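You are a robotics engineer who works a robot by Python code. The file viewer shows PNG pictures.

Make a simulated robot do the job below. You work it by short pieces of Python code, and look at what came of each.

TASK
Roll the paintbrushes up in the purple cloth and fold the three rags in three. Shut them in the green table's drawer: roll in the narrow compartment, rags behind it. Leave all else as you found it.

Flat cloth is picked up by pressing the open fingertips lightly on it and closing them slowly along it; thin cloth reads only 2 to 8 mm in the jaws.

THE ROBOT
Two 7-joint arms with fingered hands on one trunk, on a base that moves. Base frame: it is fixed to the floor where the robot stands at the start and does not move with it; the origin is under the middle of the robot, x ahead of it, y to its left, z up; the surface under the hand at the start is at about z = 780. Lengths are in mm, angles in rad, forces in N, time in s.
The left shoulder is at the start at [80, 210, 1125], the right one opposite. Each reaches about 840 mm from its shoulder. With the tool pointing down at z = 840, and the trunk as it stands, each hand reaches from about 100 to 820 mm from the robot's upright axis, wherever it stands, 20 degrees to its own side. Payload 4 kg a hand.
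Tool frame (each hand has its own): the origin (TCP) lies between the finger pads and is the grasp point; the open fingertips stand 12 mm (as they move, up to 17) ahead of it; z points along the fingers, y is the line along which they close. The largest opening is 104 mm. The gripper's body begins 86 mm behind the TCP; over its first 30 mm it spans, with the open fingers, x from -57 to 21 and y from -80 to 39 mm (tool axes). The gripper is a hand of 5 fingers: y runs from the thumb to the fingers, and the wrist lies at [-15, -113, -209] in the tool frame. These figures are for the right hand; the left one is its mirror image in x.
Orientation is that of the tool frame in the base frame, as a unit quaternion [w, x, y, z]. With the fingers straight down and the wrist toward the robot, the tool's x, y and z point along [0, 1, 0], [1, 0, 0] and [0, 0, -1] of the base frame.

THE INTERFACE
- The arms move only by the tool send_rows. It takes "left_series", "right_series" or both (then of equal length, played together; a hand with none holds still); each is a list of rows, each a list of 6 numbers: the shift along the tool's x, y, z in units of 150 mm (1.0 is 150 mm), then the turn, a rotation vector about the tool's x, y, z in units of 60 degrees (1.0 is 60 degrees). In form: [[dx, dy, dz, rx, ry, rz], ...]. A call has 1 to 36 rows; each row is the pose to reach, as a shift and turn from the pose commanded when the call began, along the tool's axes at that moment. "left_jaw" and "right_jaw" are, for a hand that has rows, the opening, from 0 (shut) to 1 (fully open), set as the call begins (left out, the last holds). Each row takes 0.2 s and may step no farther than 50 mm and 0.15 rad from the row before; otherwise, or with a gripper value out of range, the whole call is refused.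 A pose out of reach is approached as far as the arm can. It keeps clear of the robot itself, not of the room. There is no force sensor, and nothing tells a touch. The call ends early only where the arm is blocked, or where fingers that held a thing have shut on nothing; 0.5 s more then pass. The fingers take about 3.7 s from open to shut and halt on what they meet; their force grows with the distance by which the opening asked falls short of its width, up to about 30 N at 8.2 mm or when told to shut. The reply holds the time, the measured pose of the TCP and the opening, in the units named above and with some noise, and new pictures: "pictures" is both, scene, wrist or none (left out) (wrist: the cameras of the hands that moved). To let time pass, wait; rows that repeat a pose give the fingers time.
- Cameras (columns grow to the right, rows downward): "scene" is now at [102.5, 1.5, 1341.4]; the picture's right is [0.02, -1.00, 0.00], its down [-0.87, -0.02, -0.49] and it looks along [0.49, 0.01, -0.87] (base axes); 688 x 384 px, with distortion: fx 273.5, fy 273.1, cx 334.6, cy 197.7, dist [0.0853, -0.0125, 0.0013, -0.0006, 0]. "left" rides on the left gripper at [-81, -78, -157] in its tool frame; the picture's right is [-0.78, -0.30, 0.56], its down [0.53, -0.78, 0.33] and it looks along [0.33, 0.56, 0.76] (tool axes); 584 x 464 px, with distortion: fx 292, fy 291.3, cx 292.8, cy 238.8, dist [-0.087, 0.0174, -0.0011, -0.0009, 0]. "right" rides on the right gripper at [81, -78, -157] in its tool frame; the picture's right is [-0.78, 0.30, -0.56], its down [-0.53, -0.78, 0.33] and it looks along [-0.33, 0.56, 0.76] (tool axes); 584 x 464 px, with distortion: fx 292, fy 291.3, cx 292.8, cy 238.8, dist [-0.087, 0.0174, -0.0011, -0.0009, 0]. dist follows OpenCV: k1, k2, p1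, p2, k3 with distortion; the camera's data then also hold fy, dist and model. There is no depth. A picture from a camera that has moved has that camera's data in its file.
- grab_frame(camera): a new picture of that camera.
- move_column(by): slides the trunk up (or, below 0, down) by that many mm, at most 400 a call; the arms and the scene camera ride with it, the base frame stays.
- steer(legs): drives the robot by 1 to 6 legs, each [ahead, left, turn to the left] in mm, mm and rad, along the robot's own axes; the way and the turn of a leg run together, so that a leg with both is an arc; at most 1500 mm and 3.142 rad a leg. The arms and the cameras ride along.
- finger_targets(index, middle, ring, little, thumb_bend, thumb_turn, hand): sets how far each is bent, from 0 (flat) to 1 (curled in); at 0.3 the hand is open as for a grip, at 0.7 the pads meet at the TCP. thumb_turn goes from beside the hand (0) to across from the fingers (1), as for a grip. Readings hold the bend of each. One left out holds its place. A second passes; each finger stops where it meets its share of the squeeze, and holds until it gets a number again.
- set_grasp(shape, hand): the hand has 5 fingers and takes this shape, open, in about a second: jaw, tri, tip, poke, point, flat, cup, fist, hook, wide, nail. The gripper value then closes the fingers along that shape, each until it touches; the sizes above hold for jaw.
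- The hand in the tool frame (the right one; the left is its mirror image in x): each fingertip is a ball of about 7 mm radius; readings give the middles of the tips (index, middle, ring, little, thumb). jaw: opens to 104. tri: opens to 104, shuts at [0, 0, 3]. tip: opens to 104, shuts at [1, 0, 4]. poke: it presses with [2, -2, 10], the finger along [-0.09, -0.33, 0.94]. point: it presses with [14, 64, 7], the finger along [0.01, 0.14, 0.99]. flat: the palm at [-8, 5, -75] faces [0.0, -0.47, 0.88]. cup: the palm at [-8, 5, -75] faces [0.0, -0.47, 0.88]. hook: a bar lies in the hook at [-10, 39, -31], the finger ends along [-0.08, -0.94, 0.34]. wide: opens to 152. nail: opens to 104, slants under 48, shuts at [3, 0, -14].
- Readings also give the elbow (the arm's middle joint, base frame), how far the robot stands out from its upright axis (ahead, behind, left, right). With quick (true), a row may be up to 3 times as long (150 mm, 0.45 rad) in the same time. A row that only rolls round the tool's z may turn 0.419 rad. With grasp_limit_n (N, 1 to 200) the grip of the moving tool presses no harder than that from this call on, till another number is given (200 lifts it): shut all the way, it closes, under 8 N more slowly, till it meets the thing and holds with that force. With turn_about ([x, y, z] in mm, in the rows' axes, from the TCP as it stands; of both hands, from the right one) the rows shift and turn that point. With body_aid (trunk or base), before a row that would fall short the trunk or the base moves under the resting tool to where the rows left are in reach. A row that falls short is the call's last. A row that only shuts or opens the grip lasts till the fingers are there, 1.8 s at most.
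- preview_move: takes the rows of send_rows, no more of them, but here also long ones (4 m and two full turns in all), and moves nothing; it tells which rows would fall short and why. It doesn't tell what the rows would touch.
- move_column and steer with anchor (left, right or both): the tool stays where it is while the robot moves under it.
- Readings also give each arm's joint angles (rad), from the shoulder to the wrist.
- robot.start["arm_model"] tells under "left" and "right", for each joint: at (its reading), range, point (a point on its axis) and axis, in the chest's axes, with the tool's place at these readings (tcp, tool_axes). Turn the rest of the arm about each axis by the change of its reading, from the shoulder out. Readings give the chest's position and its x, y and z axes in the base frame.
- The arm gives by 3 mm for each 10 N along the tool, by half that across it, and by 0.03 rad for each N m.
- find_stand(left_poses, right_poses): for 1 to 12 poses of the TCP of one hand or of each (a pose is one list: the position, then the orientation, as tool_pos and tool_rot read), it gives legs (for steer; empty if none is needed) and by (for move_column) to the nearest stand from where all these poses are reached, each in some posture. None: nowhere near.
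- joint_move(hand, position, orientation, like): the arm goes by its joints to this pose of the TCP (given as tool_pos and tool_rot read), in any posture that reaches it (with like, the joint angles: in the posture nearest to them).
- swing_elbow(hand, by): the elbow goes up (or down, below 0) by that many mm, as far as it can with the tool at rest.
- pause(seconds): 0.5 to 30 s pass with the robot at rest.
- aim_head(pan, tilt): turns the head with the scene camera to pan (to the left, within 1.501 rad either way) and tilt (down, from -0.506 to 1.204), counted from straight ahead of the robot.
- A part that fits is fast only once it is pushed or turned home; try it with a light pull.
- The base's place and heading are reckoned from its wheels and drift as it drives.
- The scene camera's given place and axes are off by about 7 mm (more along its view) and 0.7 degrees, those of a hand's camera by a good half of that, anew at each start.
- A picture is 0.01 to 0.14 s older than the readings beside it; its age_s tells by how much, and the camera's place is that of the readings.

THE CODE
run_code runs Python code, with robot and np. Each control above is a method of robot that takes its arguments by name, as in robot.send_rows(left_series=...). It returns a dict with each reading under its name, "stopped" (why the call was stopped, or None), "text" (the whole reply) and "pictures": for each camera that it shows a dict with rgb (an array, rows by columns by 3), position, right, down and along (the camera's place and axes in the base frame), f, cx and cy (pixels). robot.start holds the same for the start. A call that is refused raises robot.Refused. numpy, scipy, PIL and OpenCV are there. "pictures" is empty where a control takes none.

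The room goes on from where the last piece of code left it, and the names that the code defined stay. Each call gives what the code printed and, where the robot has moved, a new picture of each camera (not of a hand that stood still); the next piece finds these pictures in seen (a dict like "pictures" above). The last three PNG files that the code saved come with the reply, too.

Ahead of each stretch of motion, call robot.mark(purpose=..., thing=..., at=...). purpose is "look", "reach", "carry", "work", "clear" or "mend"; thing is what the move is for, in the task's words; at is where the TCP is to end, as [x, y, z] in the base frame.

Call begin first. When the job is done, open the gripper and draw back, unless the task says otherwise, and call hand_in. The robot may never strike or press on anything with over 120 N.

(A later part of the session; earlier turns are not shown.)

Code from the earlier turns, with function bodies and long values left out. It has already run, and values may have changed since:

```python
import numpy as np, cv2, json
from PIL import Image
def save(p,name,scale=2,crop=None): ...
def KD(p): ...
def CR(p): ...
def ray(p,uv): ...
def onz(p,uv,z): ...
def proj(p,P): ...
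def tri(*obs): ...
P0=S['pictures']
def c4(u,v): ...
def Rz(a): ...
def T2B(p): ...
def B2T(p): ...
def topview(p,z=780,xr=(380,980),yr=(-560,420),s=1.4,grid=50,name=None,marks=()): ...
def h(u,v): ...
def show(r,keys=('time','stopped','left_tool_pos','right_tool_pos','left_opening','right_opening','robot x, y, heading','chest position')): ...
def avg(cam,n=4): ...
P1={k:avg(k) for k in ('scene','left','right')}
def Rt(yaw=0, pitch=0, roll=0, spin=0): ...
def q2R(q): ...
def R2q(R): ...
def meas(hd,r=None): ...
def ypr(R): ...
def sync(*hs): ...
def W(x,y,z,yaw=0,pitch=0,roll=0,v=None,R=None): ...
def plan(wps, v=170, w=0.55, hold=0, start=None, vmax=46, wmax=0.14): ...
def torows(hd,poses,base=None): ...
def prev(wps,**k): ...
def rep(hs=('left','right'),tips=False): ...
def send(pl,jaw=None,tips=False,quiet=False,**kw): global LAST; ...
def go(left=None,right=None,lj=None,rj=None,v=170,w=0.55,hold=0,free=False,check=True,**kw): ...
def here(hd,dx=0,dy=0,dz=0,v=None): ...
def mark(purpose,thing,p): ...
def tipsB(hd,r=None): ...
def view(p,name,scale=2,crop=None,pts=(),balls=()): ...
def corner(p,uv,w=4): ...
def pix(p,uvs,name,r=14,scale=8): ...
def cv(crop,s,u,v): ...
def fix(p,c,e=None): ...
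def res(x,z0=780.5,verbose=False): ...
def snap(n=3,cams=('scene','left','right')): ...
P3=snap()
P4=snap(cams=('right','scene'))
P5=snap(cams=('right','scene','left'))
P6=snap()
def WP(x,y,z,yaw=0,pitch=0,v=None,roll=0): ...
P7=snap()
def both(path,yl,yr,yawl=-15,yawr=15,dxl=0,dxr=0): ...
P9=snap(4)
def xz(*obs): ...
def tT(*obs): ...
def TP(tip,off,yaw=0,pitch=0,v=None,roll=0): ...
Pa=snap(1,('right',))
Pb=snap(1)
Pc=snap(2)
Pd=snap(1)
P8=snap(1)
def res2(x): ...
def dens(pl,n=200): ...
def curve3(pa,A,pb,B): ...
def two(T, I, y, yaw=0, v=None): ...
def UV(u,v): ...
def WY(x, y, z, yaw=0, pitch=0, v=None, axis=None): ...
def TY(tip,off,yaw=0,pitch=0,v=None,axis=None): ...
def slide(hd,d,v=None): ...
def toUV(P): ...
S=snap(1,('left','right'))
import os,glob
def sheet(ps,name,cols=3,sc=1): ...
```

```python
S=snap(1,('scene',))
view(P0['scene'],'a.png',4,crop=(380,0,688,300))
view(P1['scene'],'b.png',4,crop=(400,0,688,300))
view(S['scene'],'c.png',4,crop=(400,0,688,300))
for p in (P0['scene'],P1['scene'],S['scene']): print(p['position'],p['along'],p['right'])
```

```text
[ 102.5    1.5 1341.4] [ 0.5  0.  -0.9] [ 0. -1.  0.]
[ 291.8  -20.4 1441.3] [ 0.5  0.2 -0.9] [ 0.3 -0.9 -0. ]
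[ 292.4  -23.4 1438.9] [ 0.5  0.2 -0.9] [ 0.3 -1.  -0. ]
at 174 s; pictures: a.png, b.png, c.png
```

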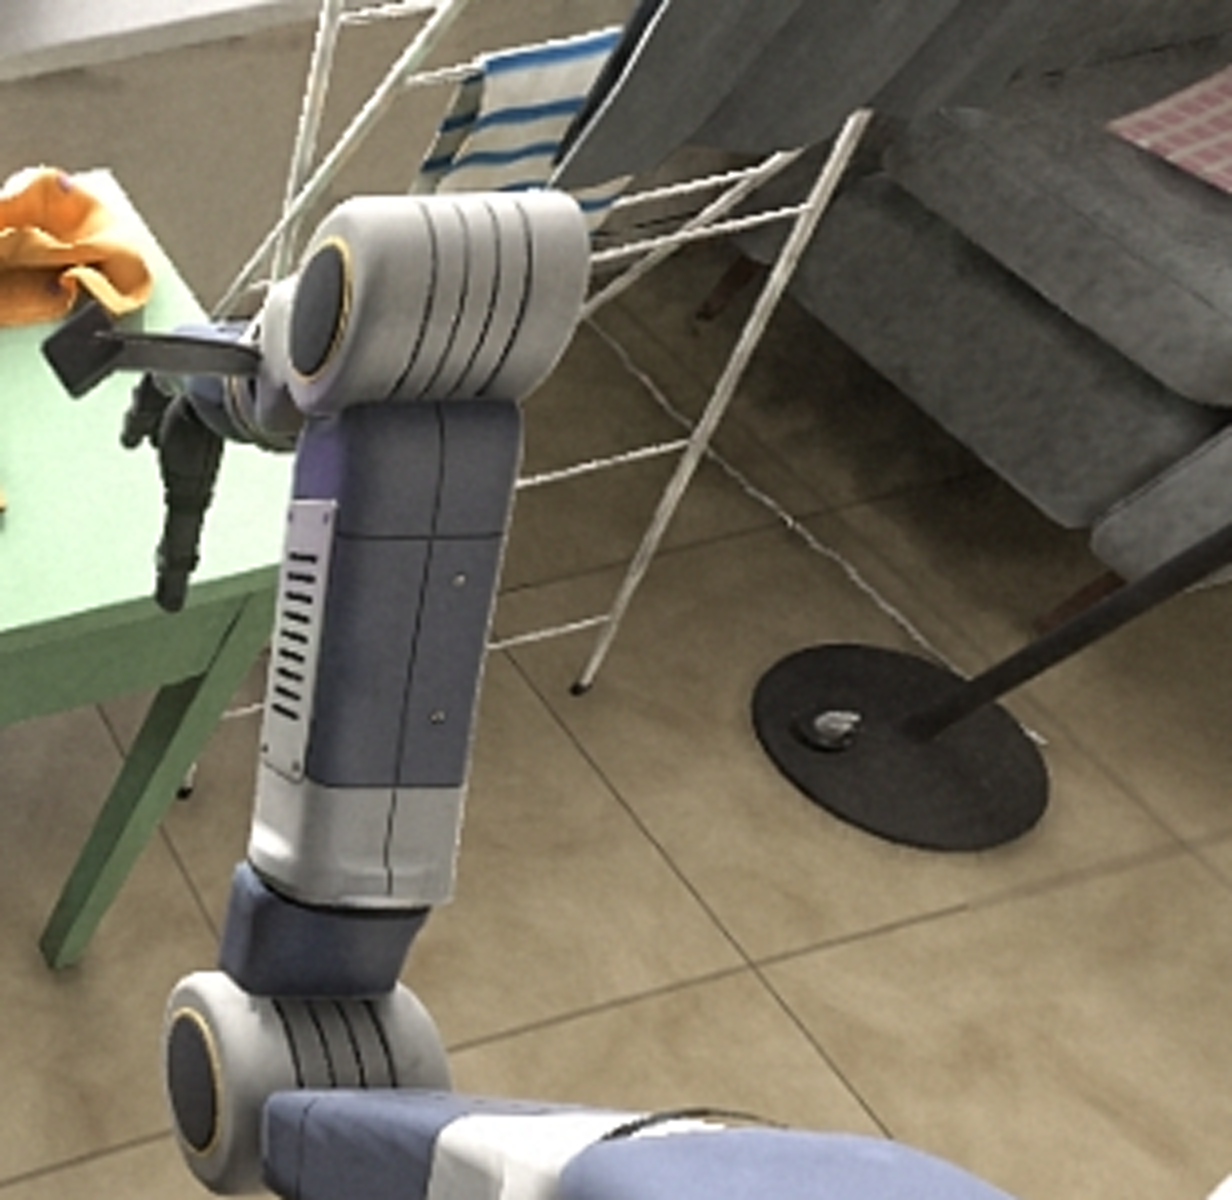

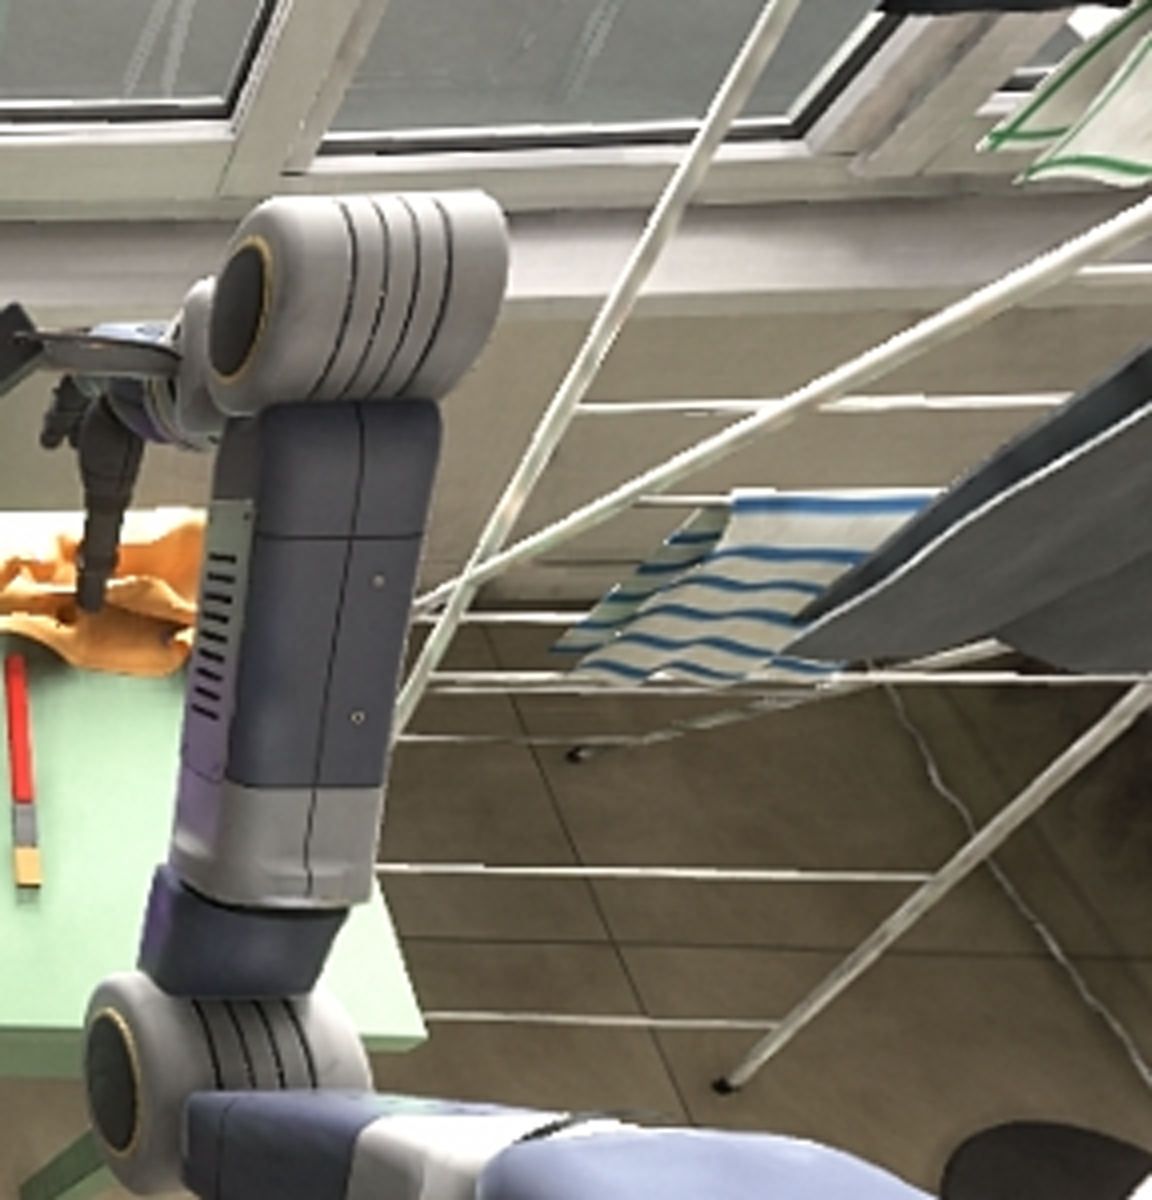

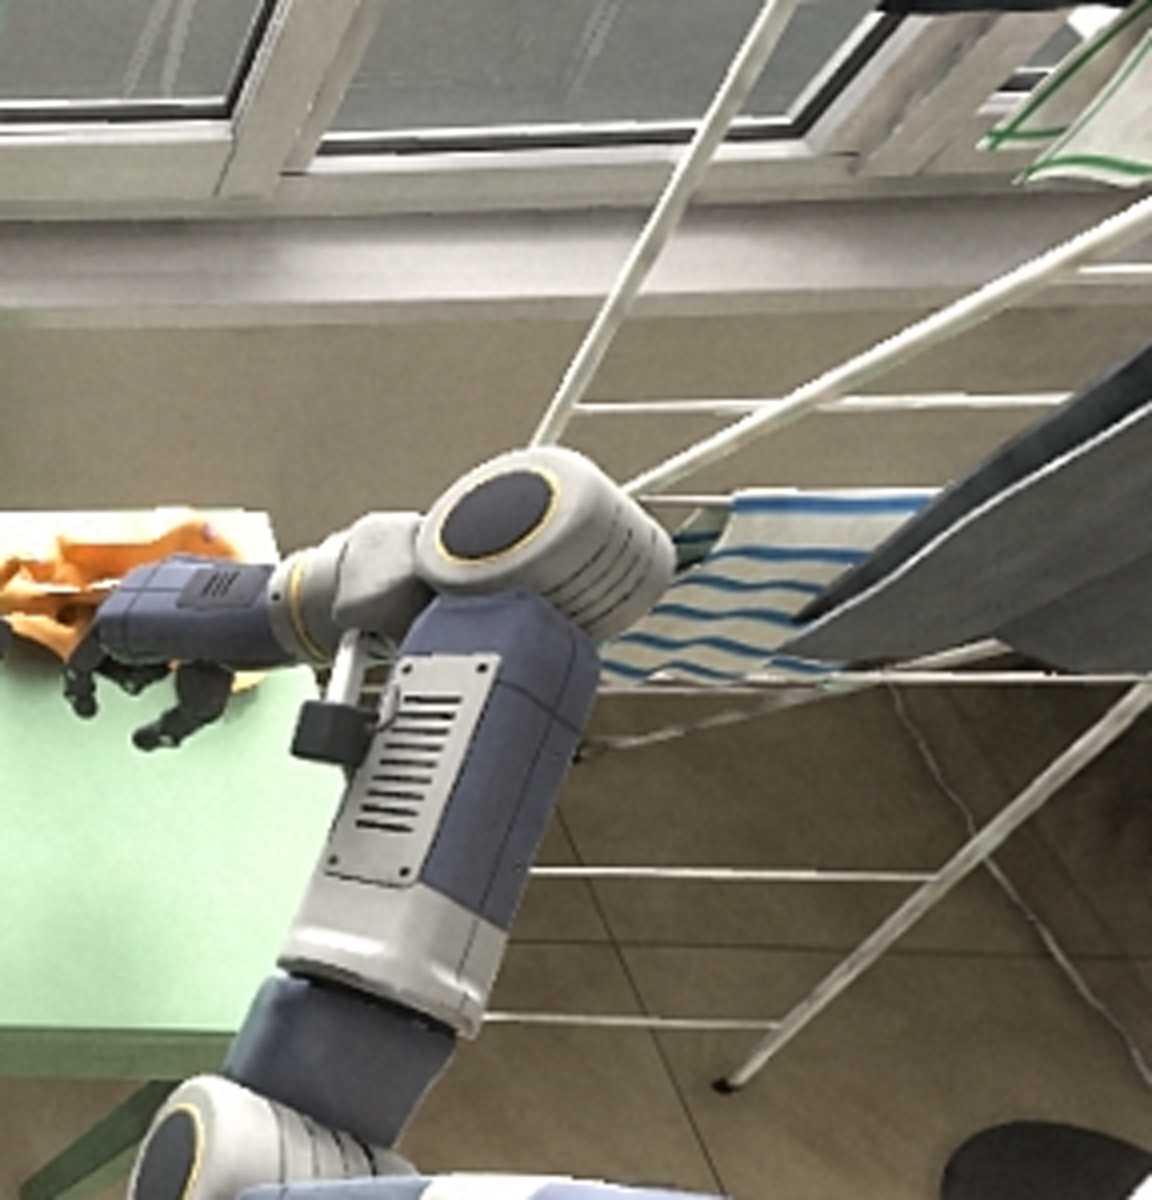

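```python
fa=lambda u,v:(380+(u+.5)/4-.5,(v+.5)/4-.5); fb=lambda u,v:(400+(u+.5)/4-.5,(v+.5)/4-.5)
A,B=P0['scene'],P1['scene']
print('near right foot',tT((A,fa(578,690)),(B,fb(720,1087))))
print('low rod R',tT((A,fa(612,621)),(B,fb(783,1025))))
print('2nd rod R',tT((A,fa(695,444)),(B,fb(938,879))))
print('3rd rod R',tT((A,fa(810,208)),(B,fb(1150,679))))
print('near left foot',B2T(onz(A,fa(183,793),0)))
print('X cross left',tT((A,fa(292,215)),(B,fb(475,578))))
print('rod on leg A left',tT((A,fa(335,18)),(B,fb(568,408))))
print('striped rod left',tT((A,fa(400,82)),(B,fb(628,500))))
print('dark towel tip',tT((A,fa(553,183)),(B,fb(783,657))))
print('table corners',B2T(onz(B,fb(428,1036),780)),B2T(onz(S['scene'],fb(268,512),780)))
view(P4['right'],'a.png',2); view(Pc['left'],'b.png',2); view(P6['left'],'c.png',2)
```

```text
near right foot (array([  682.8, -1313.3,     9.7]), [1.0, 1.0])
low rod R (array([  743.1, -1359.9,    75.6]), [1.1, 1.1])
2nd rod R (array([  820.1, -1340. ,   331.2]), [0.1, 0.1])
3rd rod R (array([  894.9, -1318.5,   583.5]), [0.8, 0.8])
near left foot [ 681.7 -720.4    0. ]
X cross left (array([ 910.7, -709.7,  697.8]), [0.5, 0.5])
rod on leg A left (array([ 961.2, -714. ,  830.6]), [0.5, 0.5])
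striped rod left (array([ 875.6, -730.6,  823.2]), [0.9, 0.9])
dark towel tip (array([ 754.1, -802.3,  799.6]), [0.4, 0.4])
table corners [ 485.4 -512.1  780. ] [ 899.  -509.6  780. ]
at 174 s; pictures: a.png, b.png, c.png
```

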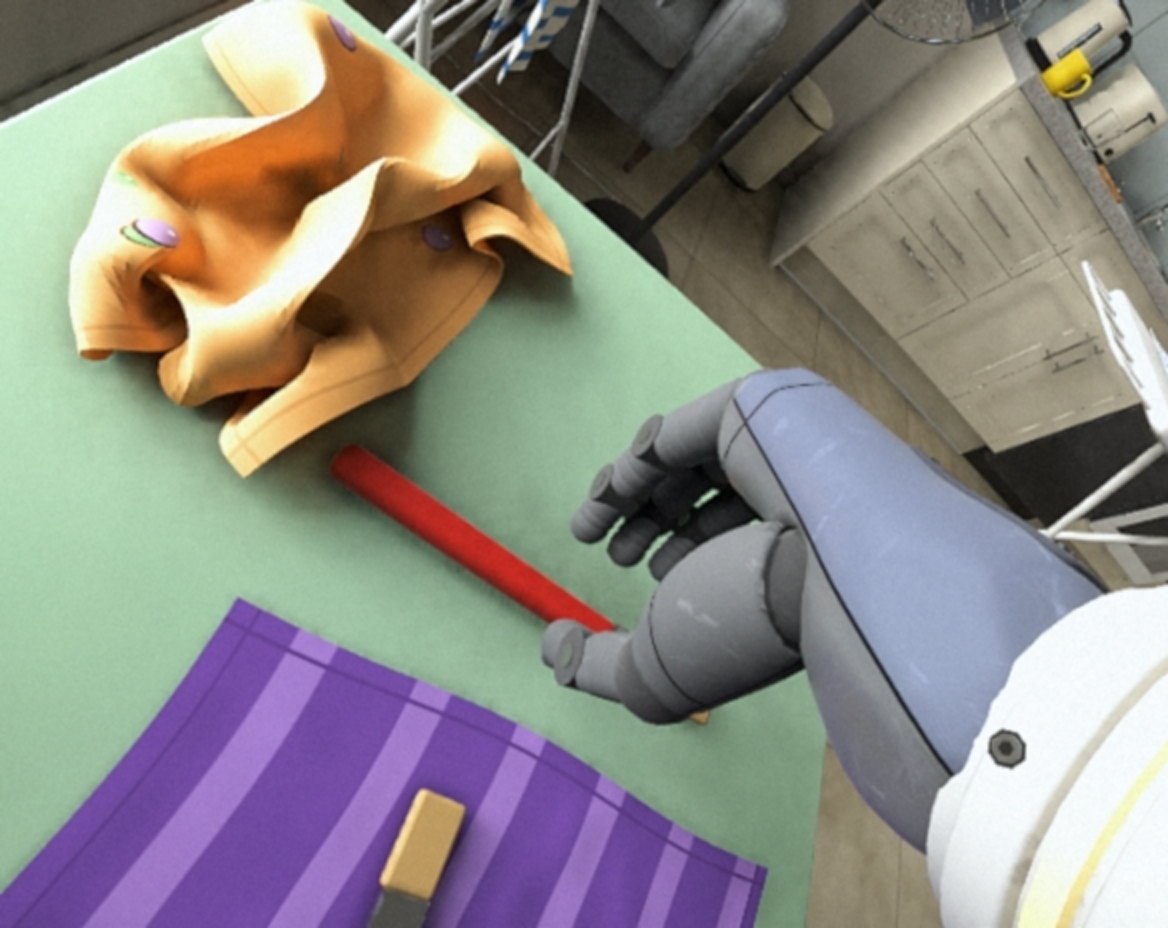

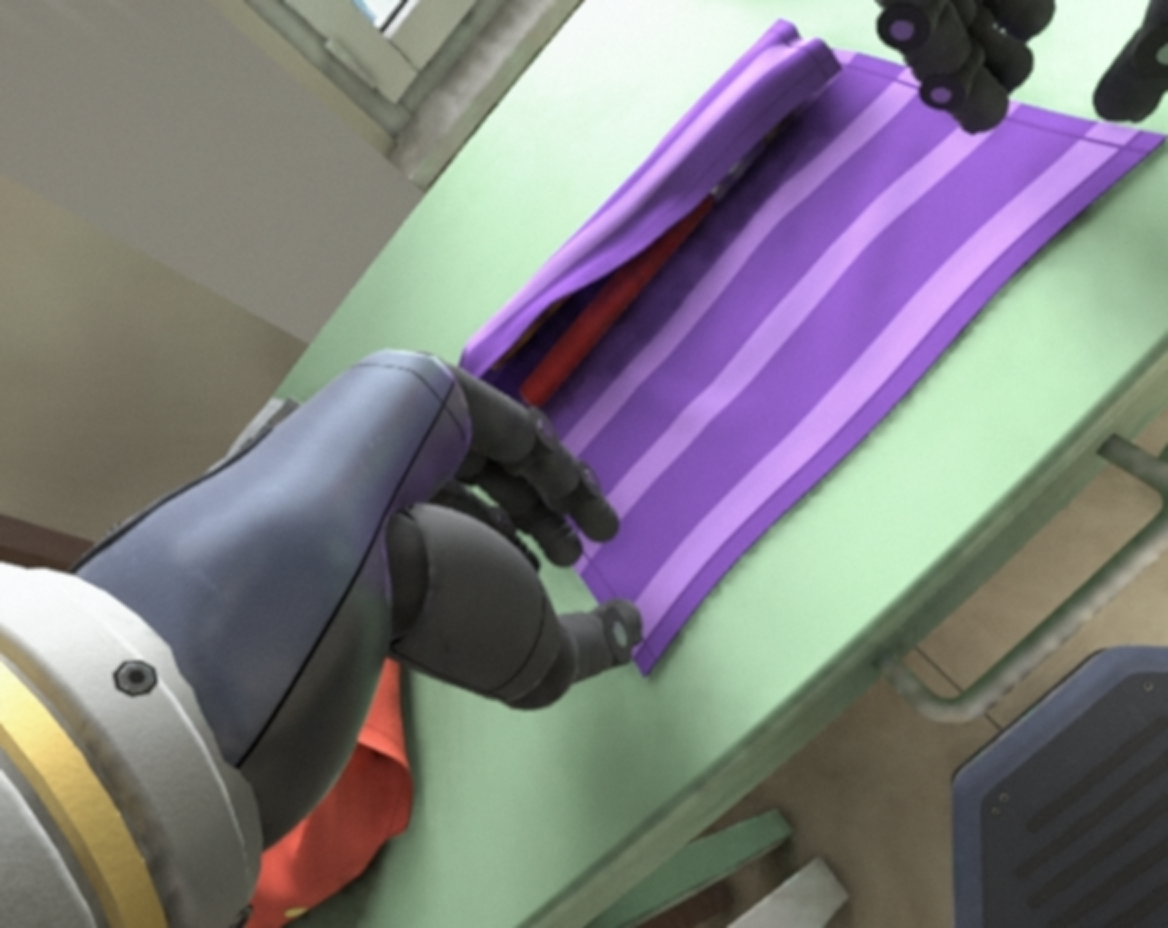

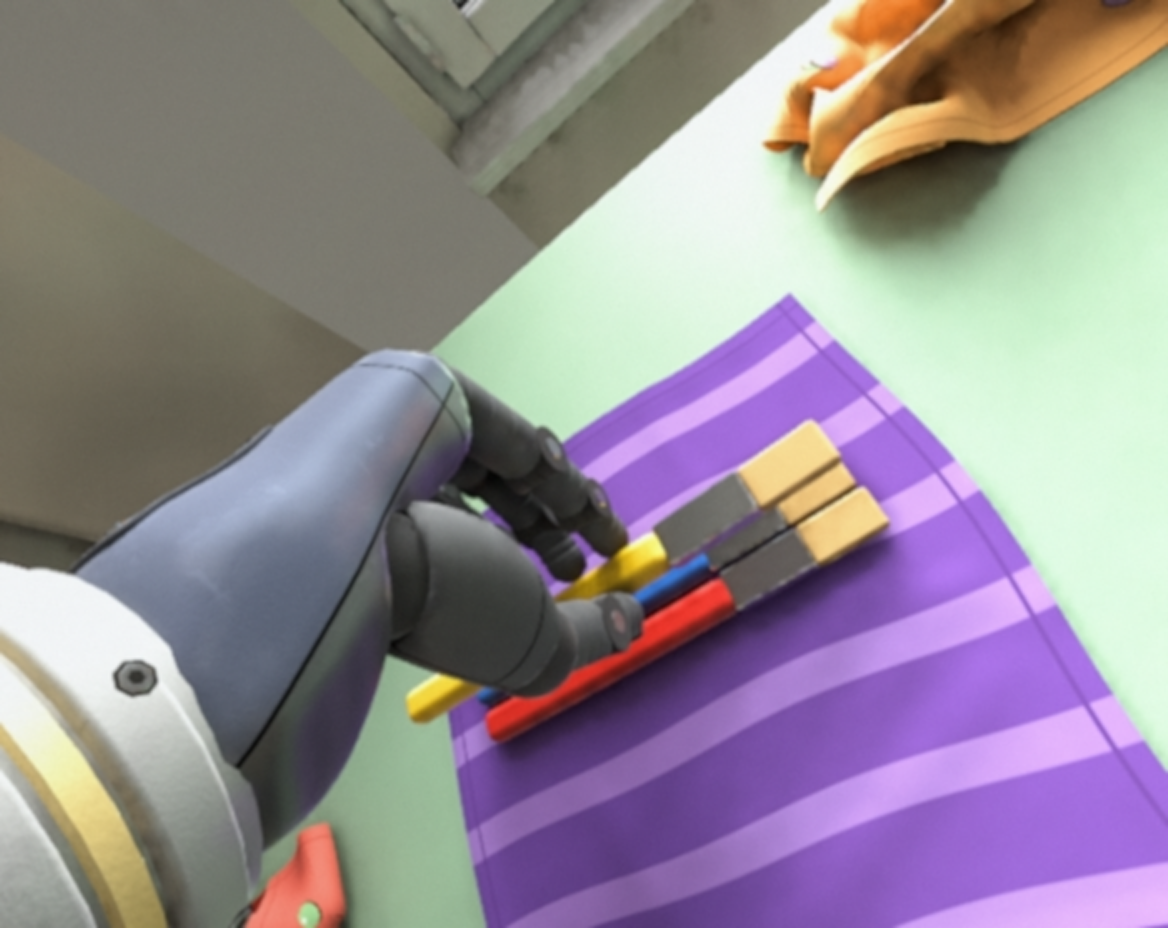

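```python
print(UV(618,-276),UV(618,-316))
mark('mend','roll of paintbrushes',(675,-165,835))
LAST=robot.set_grasp(shape='jaw',hand='right'); 
L=[here('left',dy=20,dz=45),W(600,60,890,5),W(530,150,900,0)]
R=[W(650,-325,860,48),W(662,-240,855,28),W(675,-165,835,14)]
print(prev({'left':L,'right':R})['text'])
go(left=L,right=R,lj=40,rj=74,grasp_limit_n=12)
S=snap(1)
topview(S['scene'],785,xr=(470,920),yr=(-560,330),s=1.5,name='a.png')
view(S['right'],'b.png',2); view(S['left'],'c.png',2)
```

```text
(np.float64(666.413202024074), np.float64(-118.29388897158037)) (np.float64(676.0900778480608), np.float64(-157.10571802262024))
every row is in reach
left fingertips at the last pose, as now bent (base frame): [[462.0, 291.0, 898.0], [457.0, 308.0, 897.0], [467.0, 327.0, 900.0], [452.0, 338.0, 912.0], [447.0, 292.0, 898.0]]
right fingertips at the last pose, as now bent (base frame): [[741.0, 75.0, 832.0], [747.0, 58.0, 831.0], [756.0, 44.0, 834.0], [762.0, 30.0, 852.0], [644.0, 10.0, 833.0]]
t=177.7 
  left pos [530.2 149.7 901.4] ypr [-0.2  0.2 -0.3] err [ 0.2 -0.3  1.4] open 38.8 q [-0.8, -0.31, 1.01, 2.3, 0.33, -1.46, -0.02] elbow [167. 164. 942.]
  right pos [ 676.1 -164.4  835.2] ypr [13.7 -0.1 -0.4] err [1.1 0.6 0.2] open 76.0 q [-0.36, 0.26, 0.03, 1.64, -0.07, -1.25, 0.09] elbow [ 304. -295.  930.]
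at 178 s; pictures: scene, right, left, a.png, b.png, c.png
```

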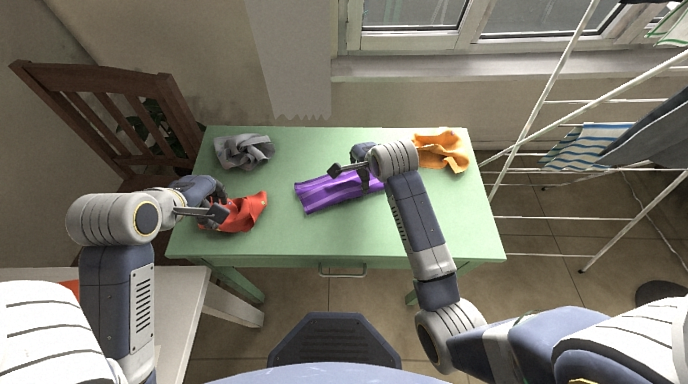

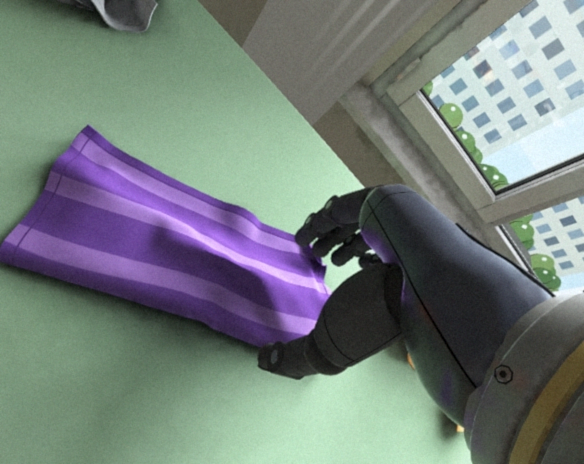

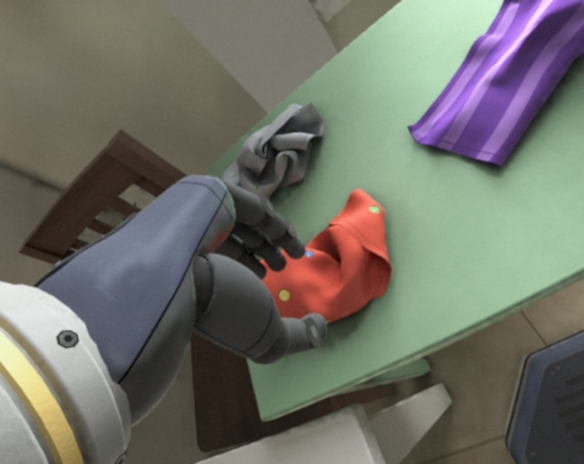

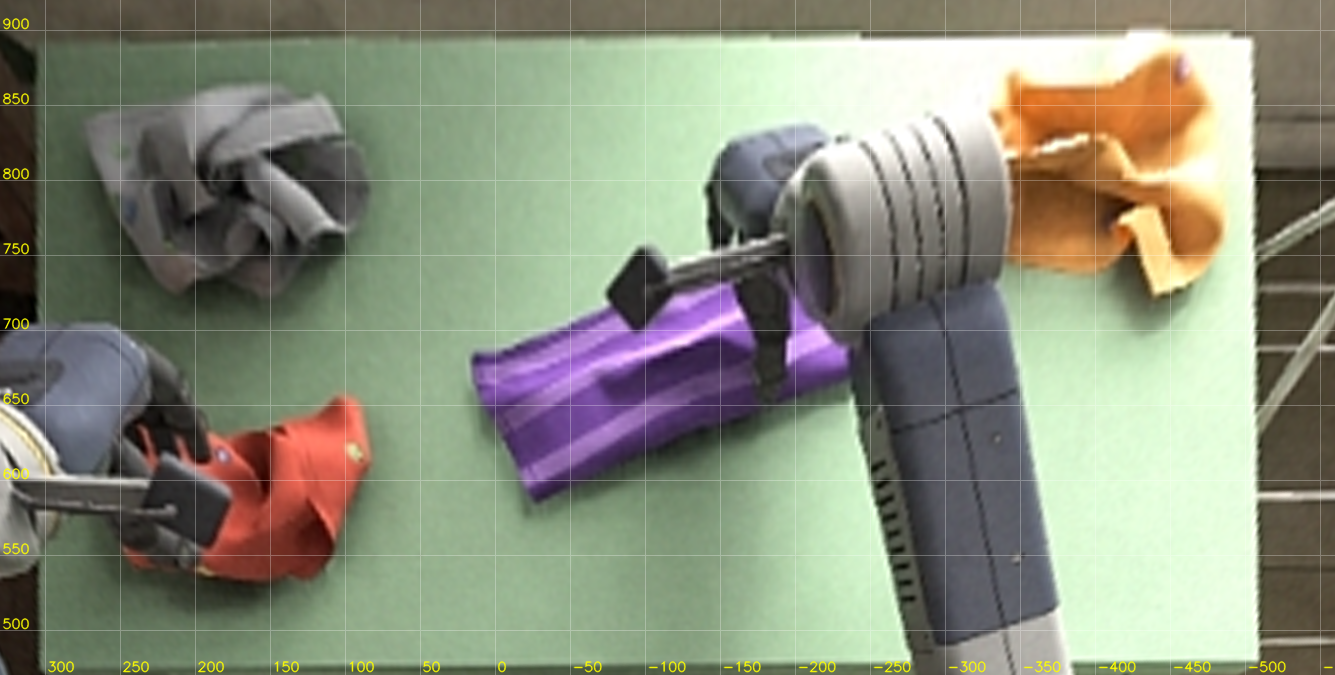

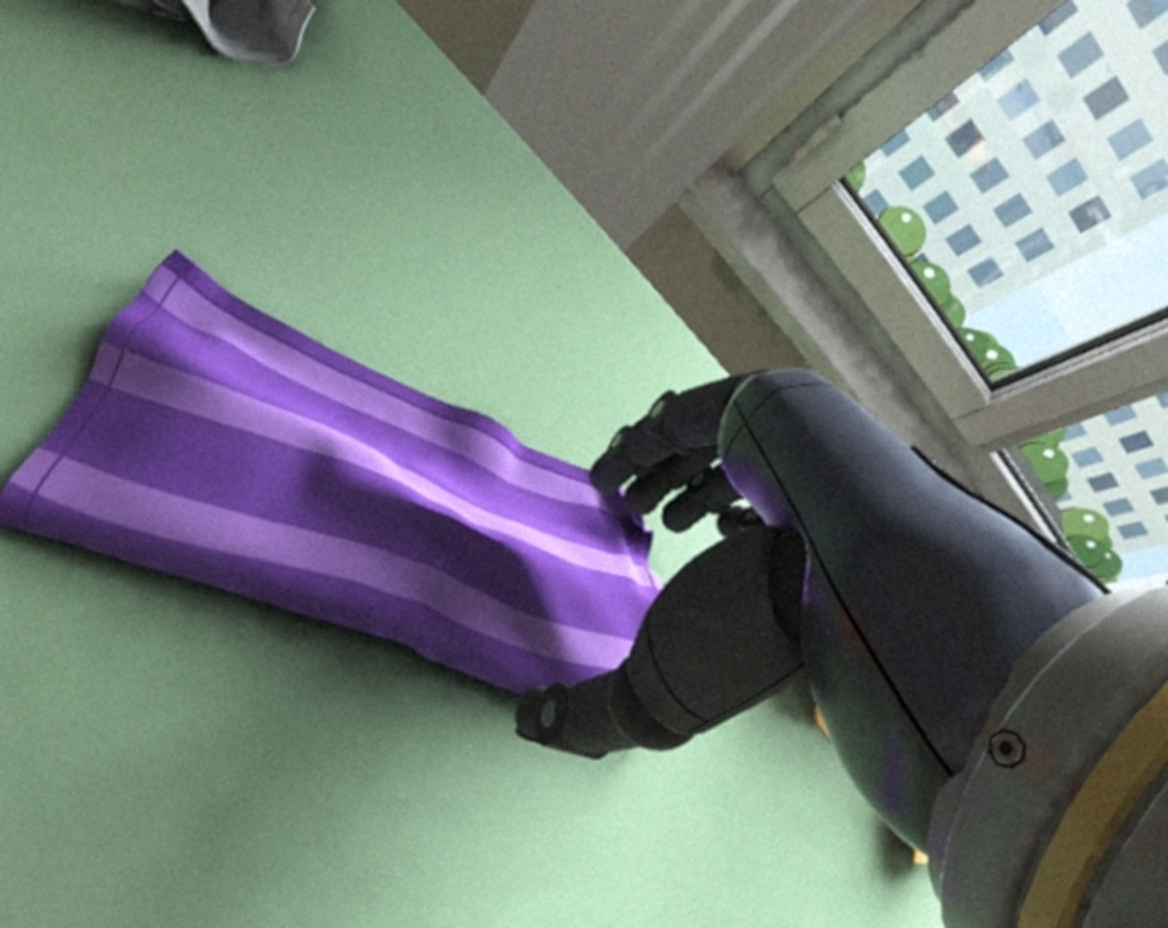

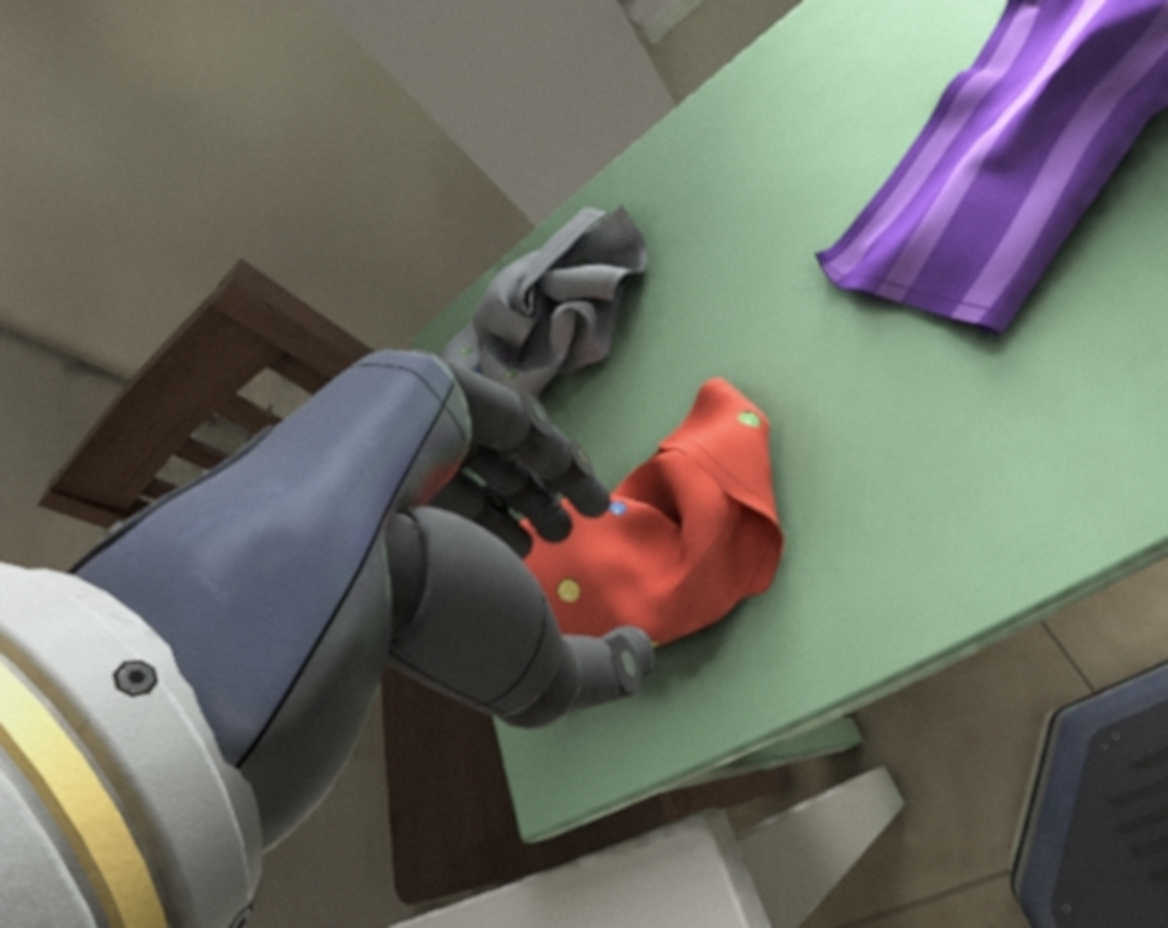

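```python
Pg=S
f2=lambda u,v:((u+.5)/2-.5,(v+.5)/2-.5)
print('tail corner',tT((S['right'],f2(178,249)),(S['left'],f2(816,255))))
print('near fold end',tT((S['right'],f2(2,505)),(S['left'],f2(1003,333))))
print('stripe2/hem',tT((S['right'],f2(118,365)),(S['left'],f2(895,287))))
print('stripe3/hem',tT((S['right'],f2(44,476)),(S['left'],f2(978,308))))
print('tail kink',tT((S['right'],f2(485,412)),(S['left'],f2(958,74))))
a=topview(S['right'],783,xr=(570,770),yr=(-270,40),s=3,grid=25)
b=topview(S['left'],783,xr=(570,770),yr=(-270,40),s=3,grid=25)
Image.fromarray(np.vstack([a,b])).save('a.png')
```

```text
tail corner (array([676.7,  12.9, 796.7]), [0.6, 0.6])
near fold end (array([585.4, -25.8, 786.1]), [2.6, 2.6])
stripe2/hem (array([637.6,  -7.1, 786.1]), [0.6, 0.6])
stripe3/hem (array([599.2, -25.5, 790. ]), [0.5, 0.5])
tail kink (array([ 716.3, -100. ,  804. ]), [0.9, 0.9])
at 178 s; pictures: a.png
```

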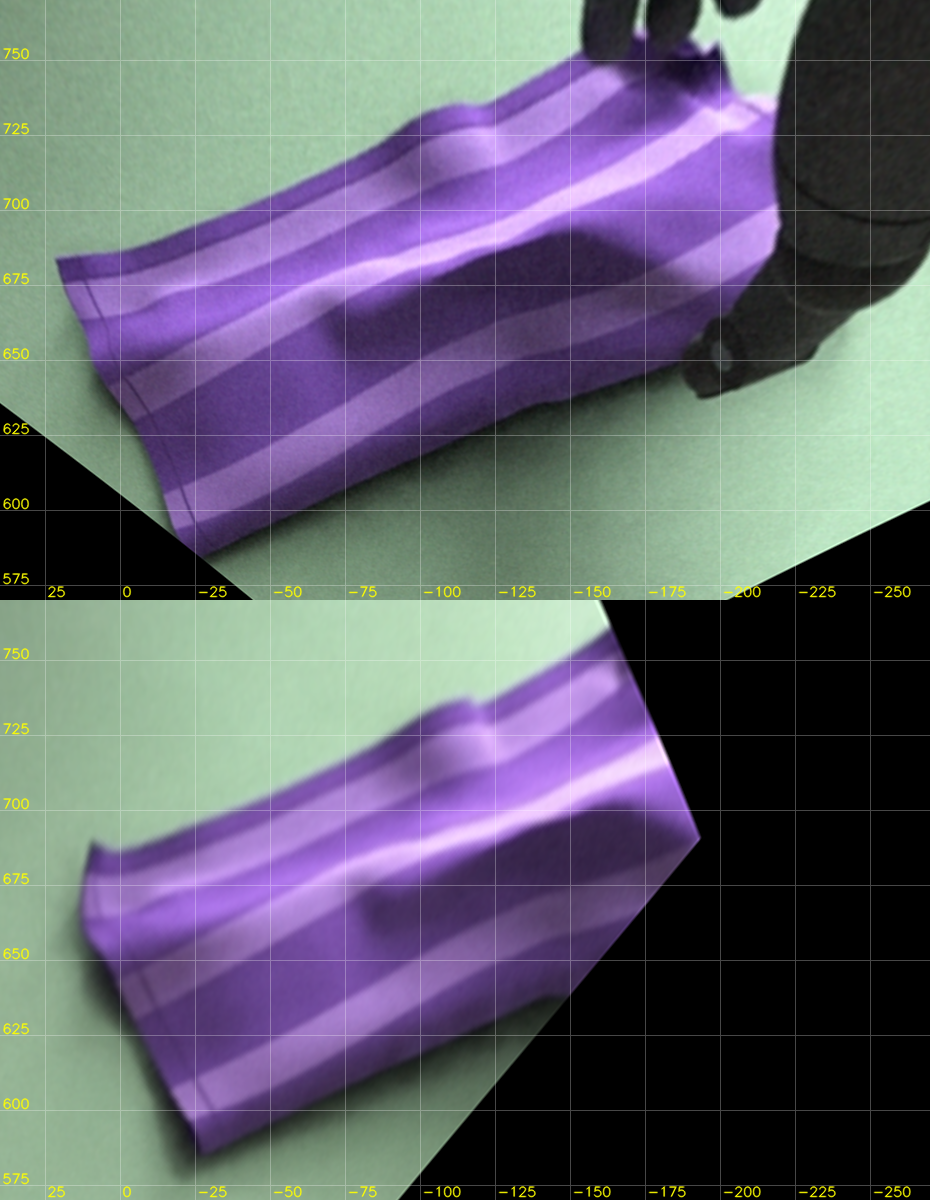

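```python
mark('reach','roll of paintbrushes',(675,-171.5,791))
go(right=[W(675.5,-171,812,22),W(675.5,-171.5,790.7,22,v=45)],rj=70,quiet=True)
go(right=[here('right')],rj=44,hold=3,grasp_limit_n=7,tips=True)
S=snap(1,('right',)); view(S['right'],'b.png',2)
```

```text
t=180.8 
  right pos [ 677.2 -170.6  792. ] ypr [21.6 -0.4 -0.3] err [1.7 0.9 1.3] open 48.3 q [-0.3, 0.22, 0.04, 1.54, 0.06, -1.1, -0.13] elbow [ 293. -302.  928.]
    tips [[6.1, 31.0, 4.0], [-10.7, 28.9, 3.6], [-28.5, 27.0, 0.1], [-42.5, 25.9, -13.4], [-0.5, -34.5, 3.0]] bend [0.52, 0.53, 0.55, 0.57, 0.52, 1.0]
at 182 s; pictures: scene, right, b.png
```

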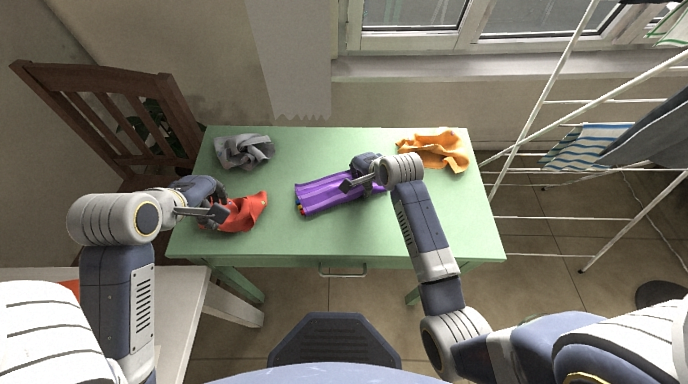

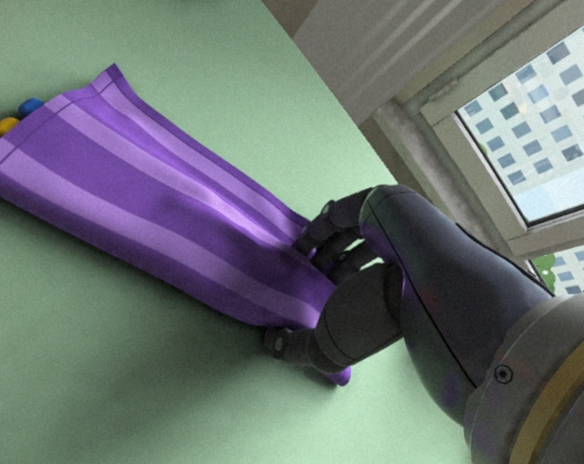

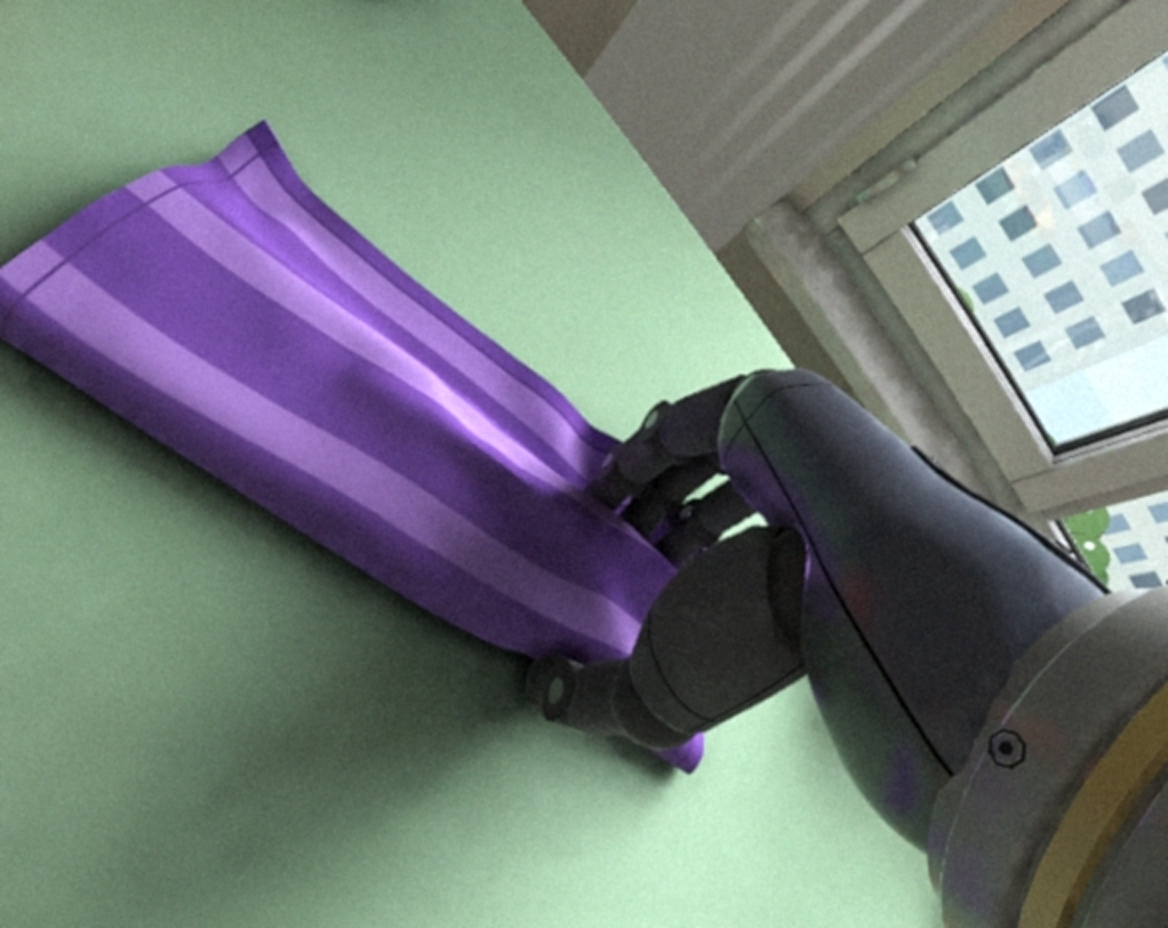

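```python
view(seen['right'],'a.png',4,crop=(0,40,300,280))
S=snap(1)
view(S['right'],'b.png',2); view(S['left'],'c.png',3,crop=(300,0,584,260))
print([ (k,S[k].get('age_s')) for k in S])
```

```text
[('scene', 0.017), ('left', 0.045), ('right', 0.041)]
at 183 s; pictures: a.png, b.png, c.png
```

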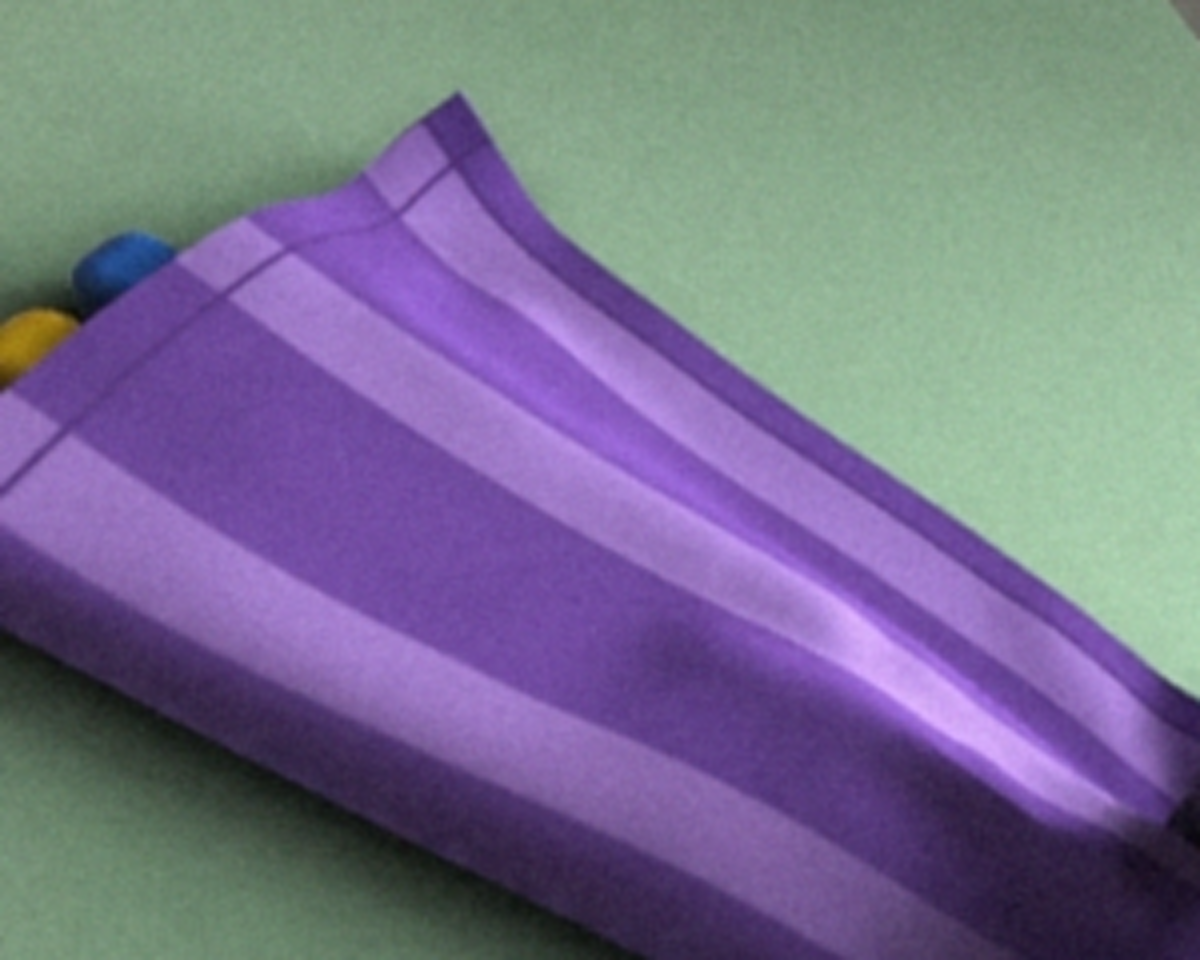

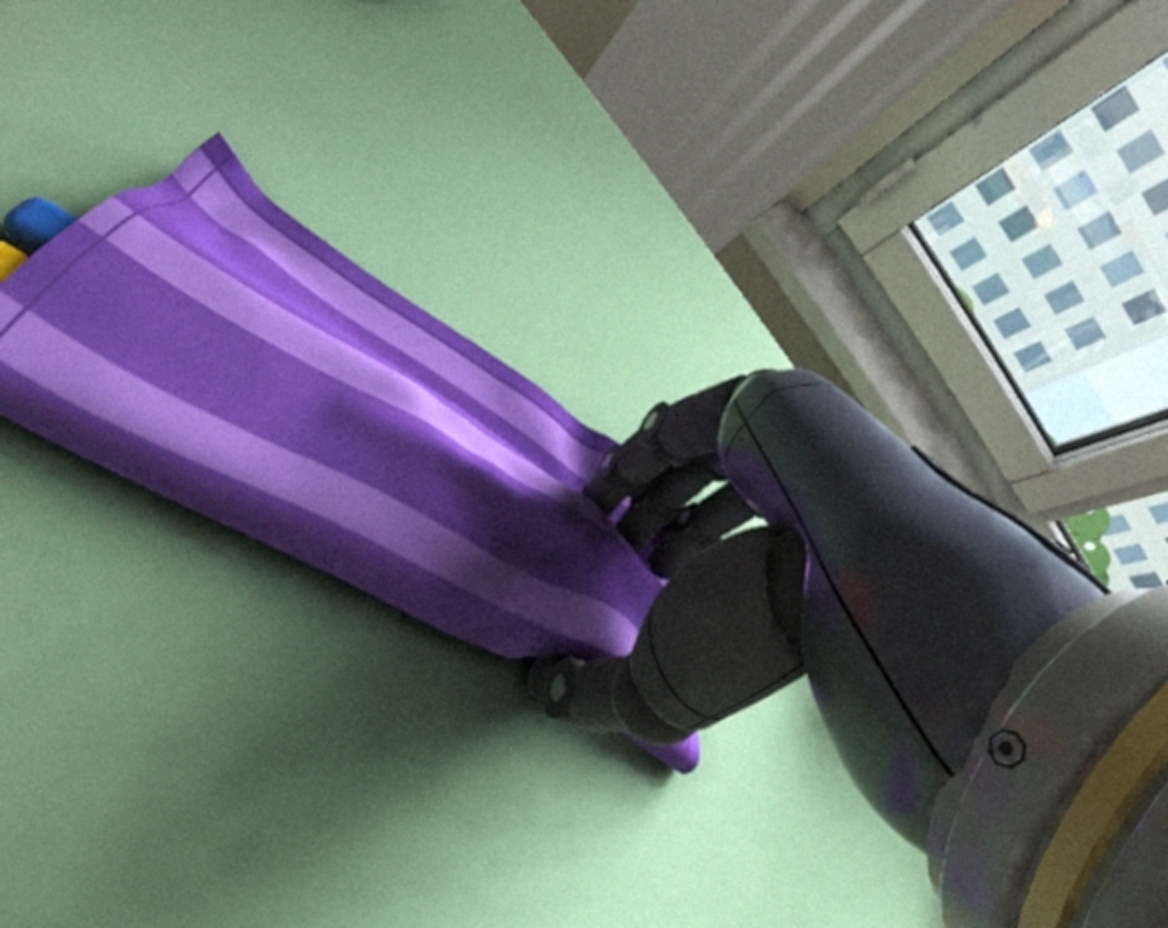

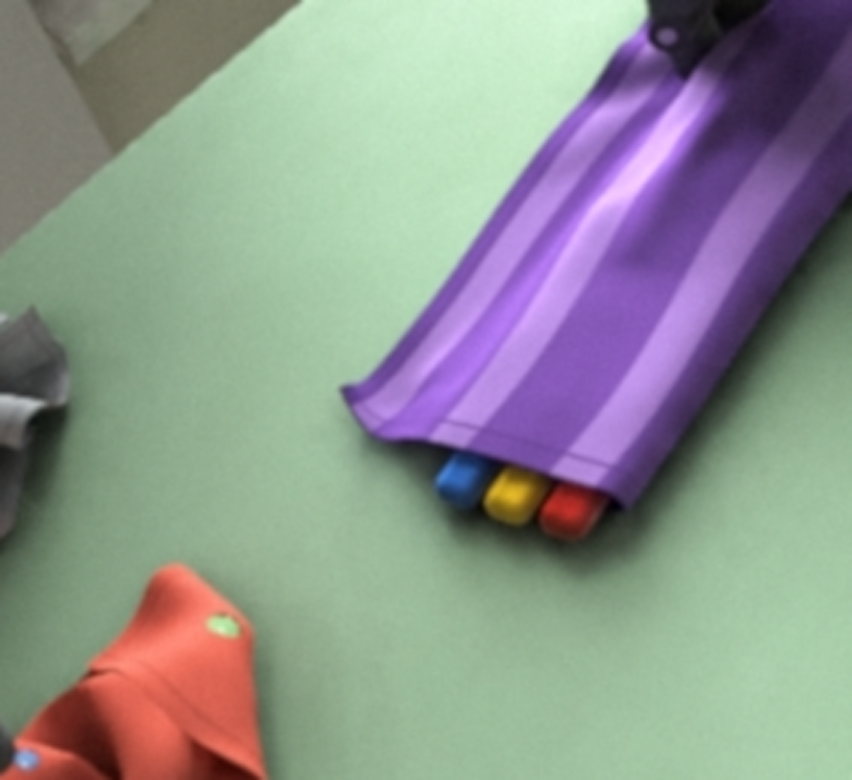

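```python
Sold=S
mark('mend','roll of paintbrushes',(675,-171.5,792))
go(right=[here('right',dz=1.0)],rj=58,hold=1,tips=True)
S=snap(1)
view(S['scene'],'a.png',8,crop=(280,150,420,230)); view(S['right'],'b.png',2); view(S['left'],'c.png',3,crop=(300,0,584,260))
```

```text
t=184.6 
  right pos [ 676.8 -171.5  792.6] ypr [21.6 -0.3 -0.3] err [1.3 0.  0.9] open 57.4 q [-0.3, 0.22, 0.04, 1.54, 0.06, -1.11, -0.13] elbow [ 293. -302.  927.]
    tips [[6.4, 36.1, 2.6], [-10.9, 38.3, 4.4], [-27.9, 36.3, 0.3], [-43.6, 39.3, -12.8], [0.2, -36.8, 2.5]] bend [0.48, 0.46, 0.48, 0.48, 0.49, 1.0]
at 185 s; pictures: scene, right, a.png, b.png, c.png
```

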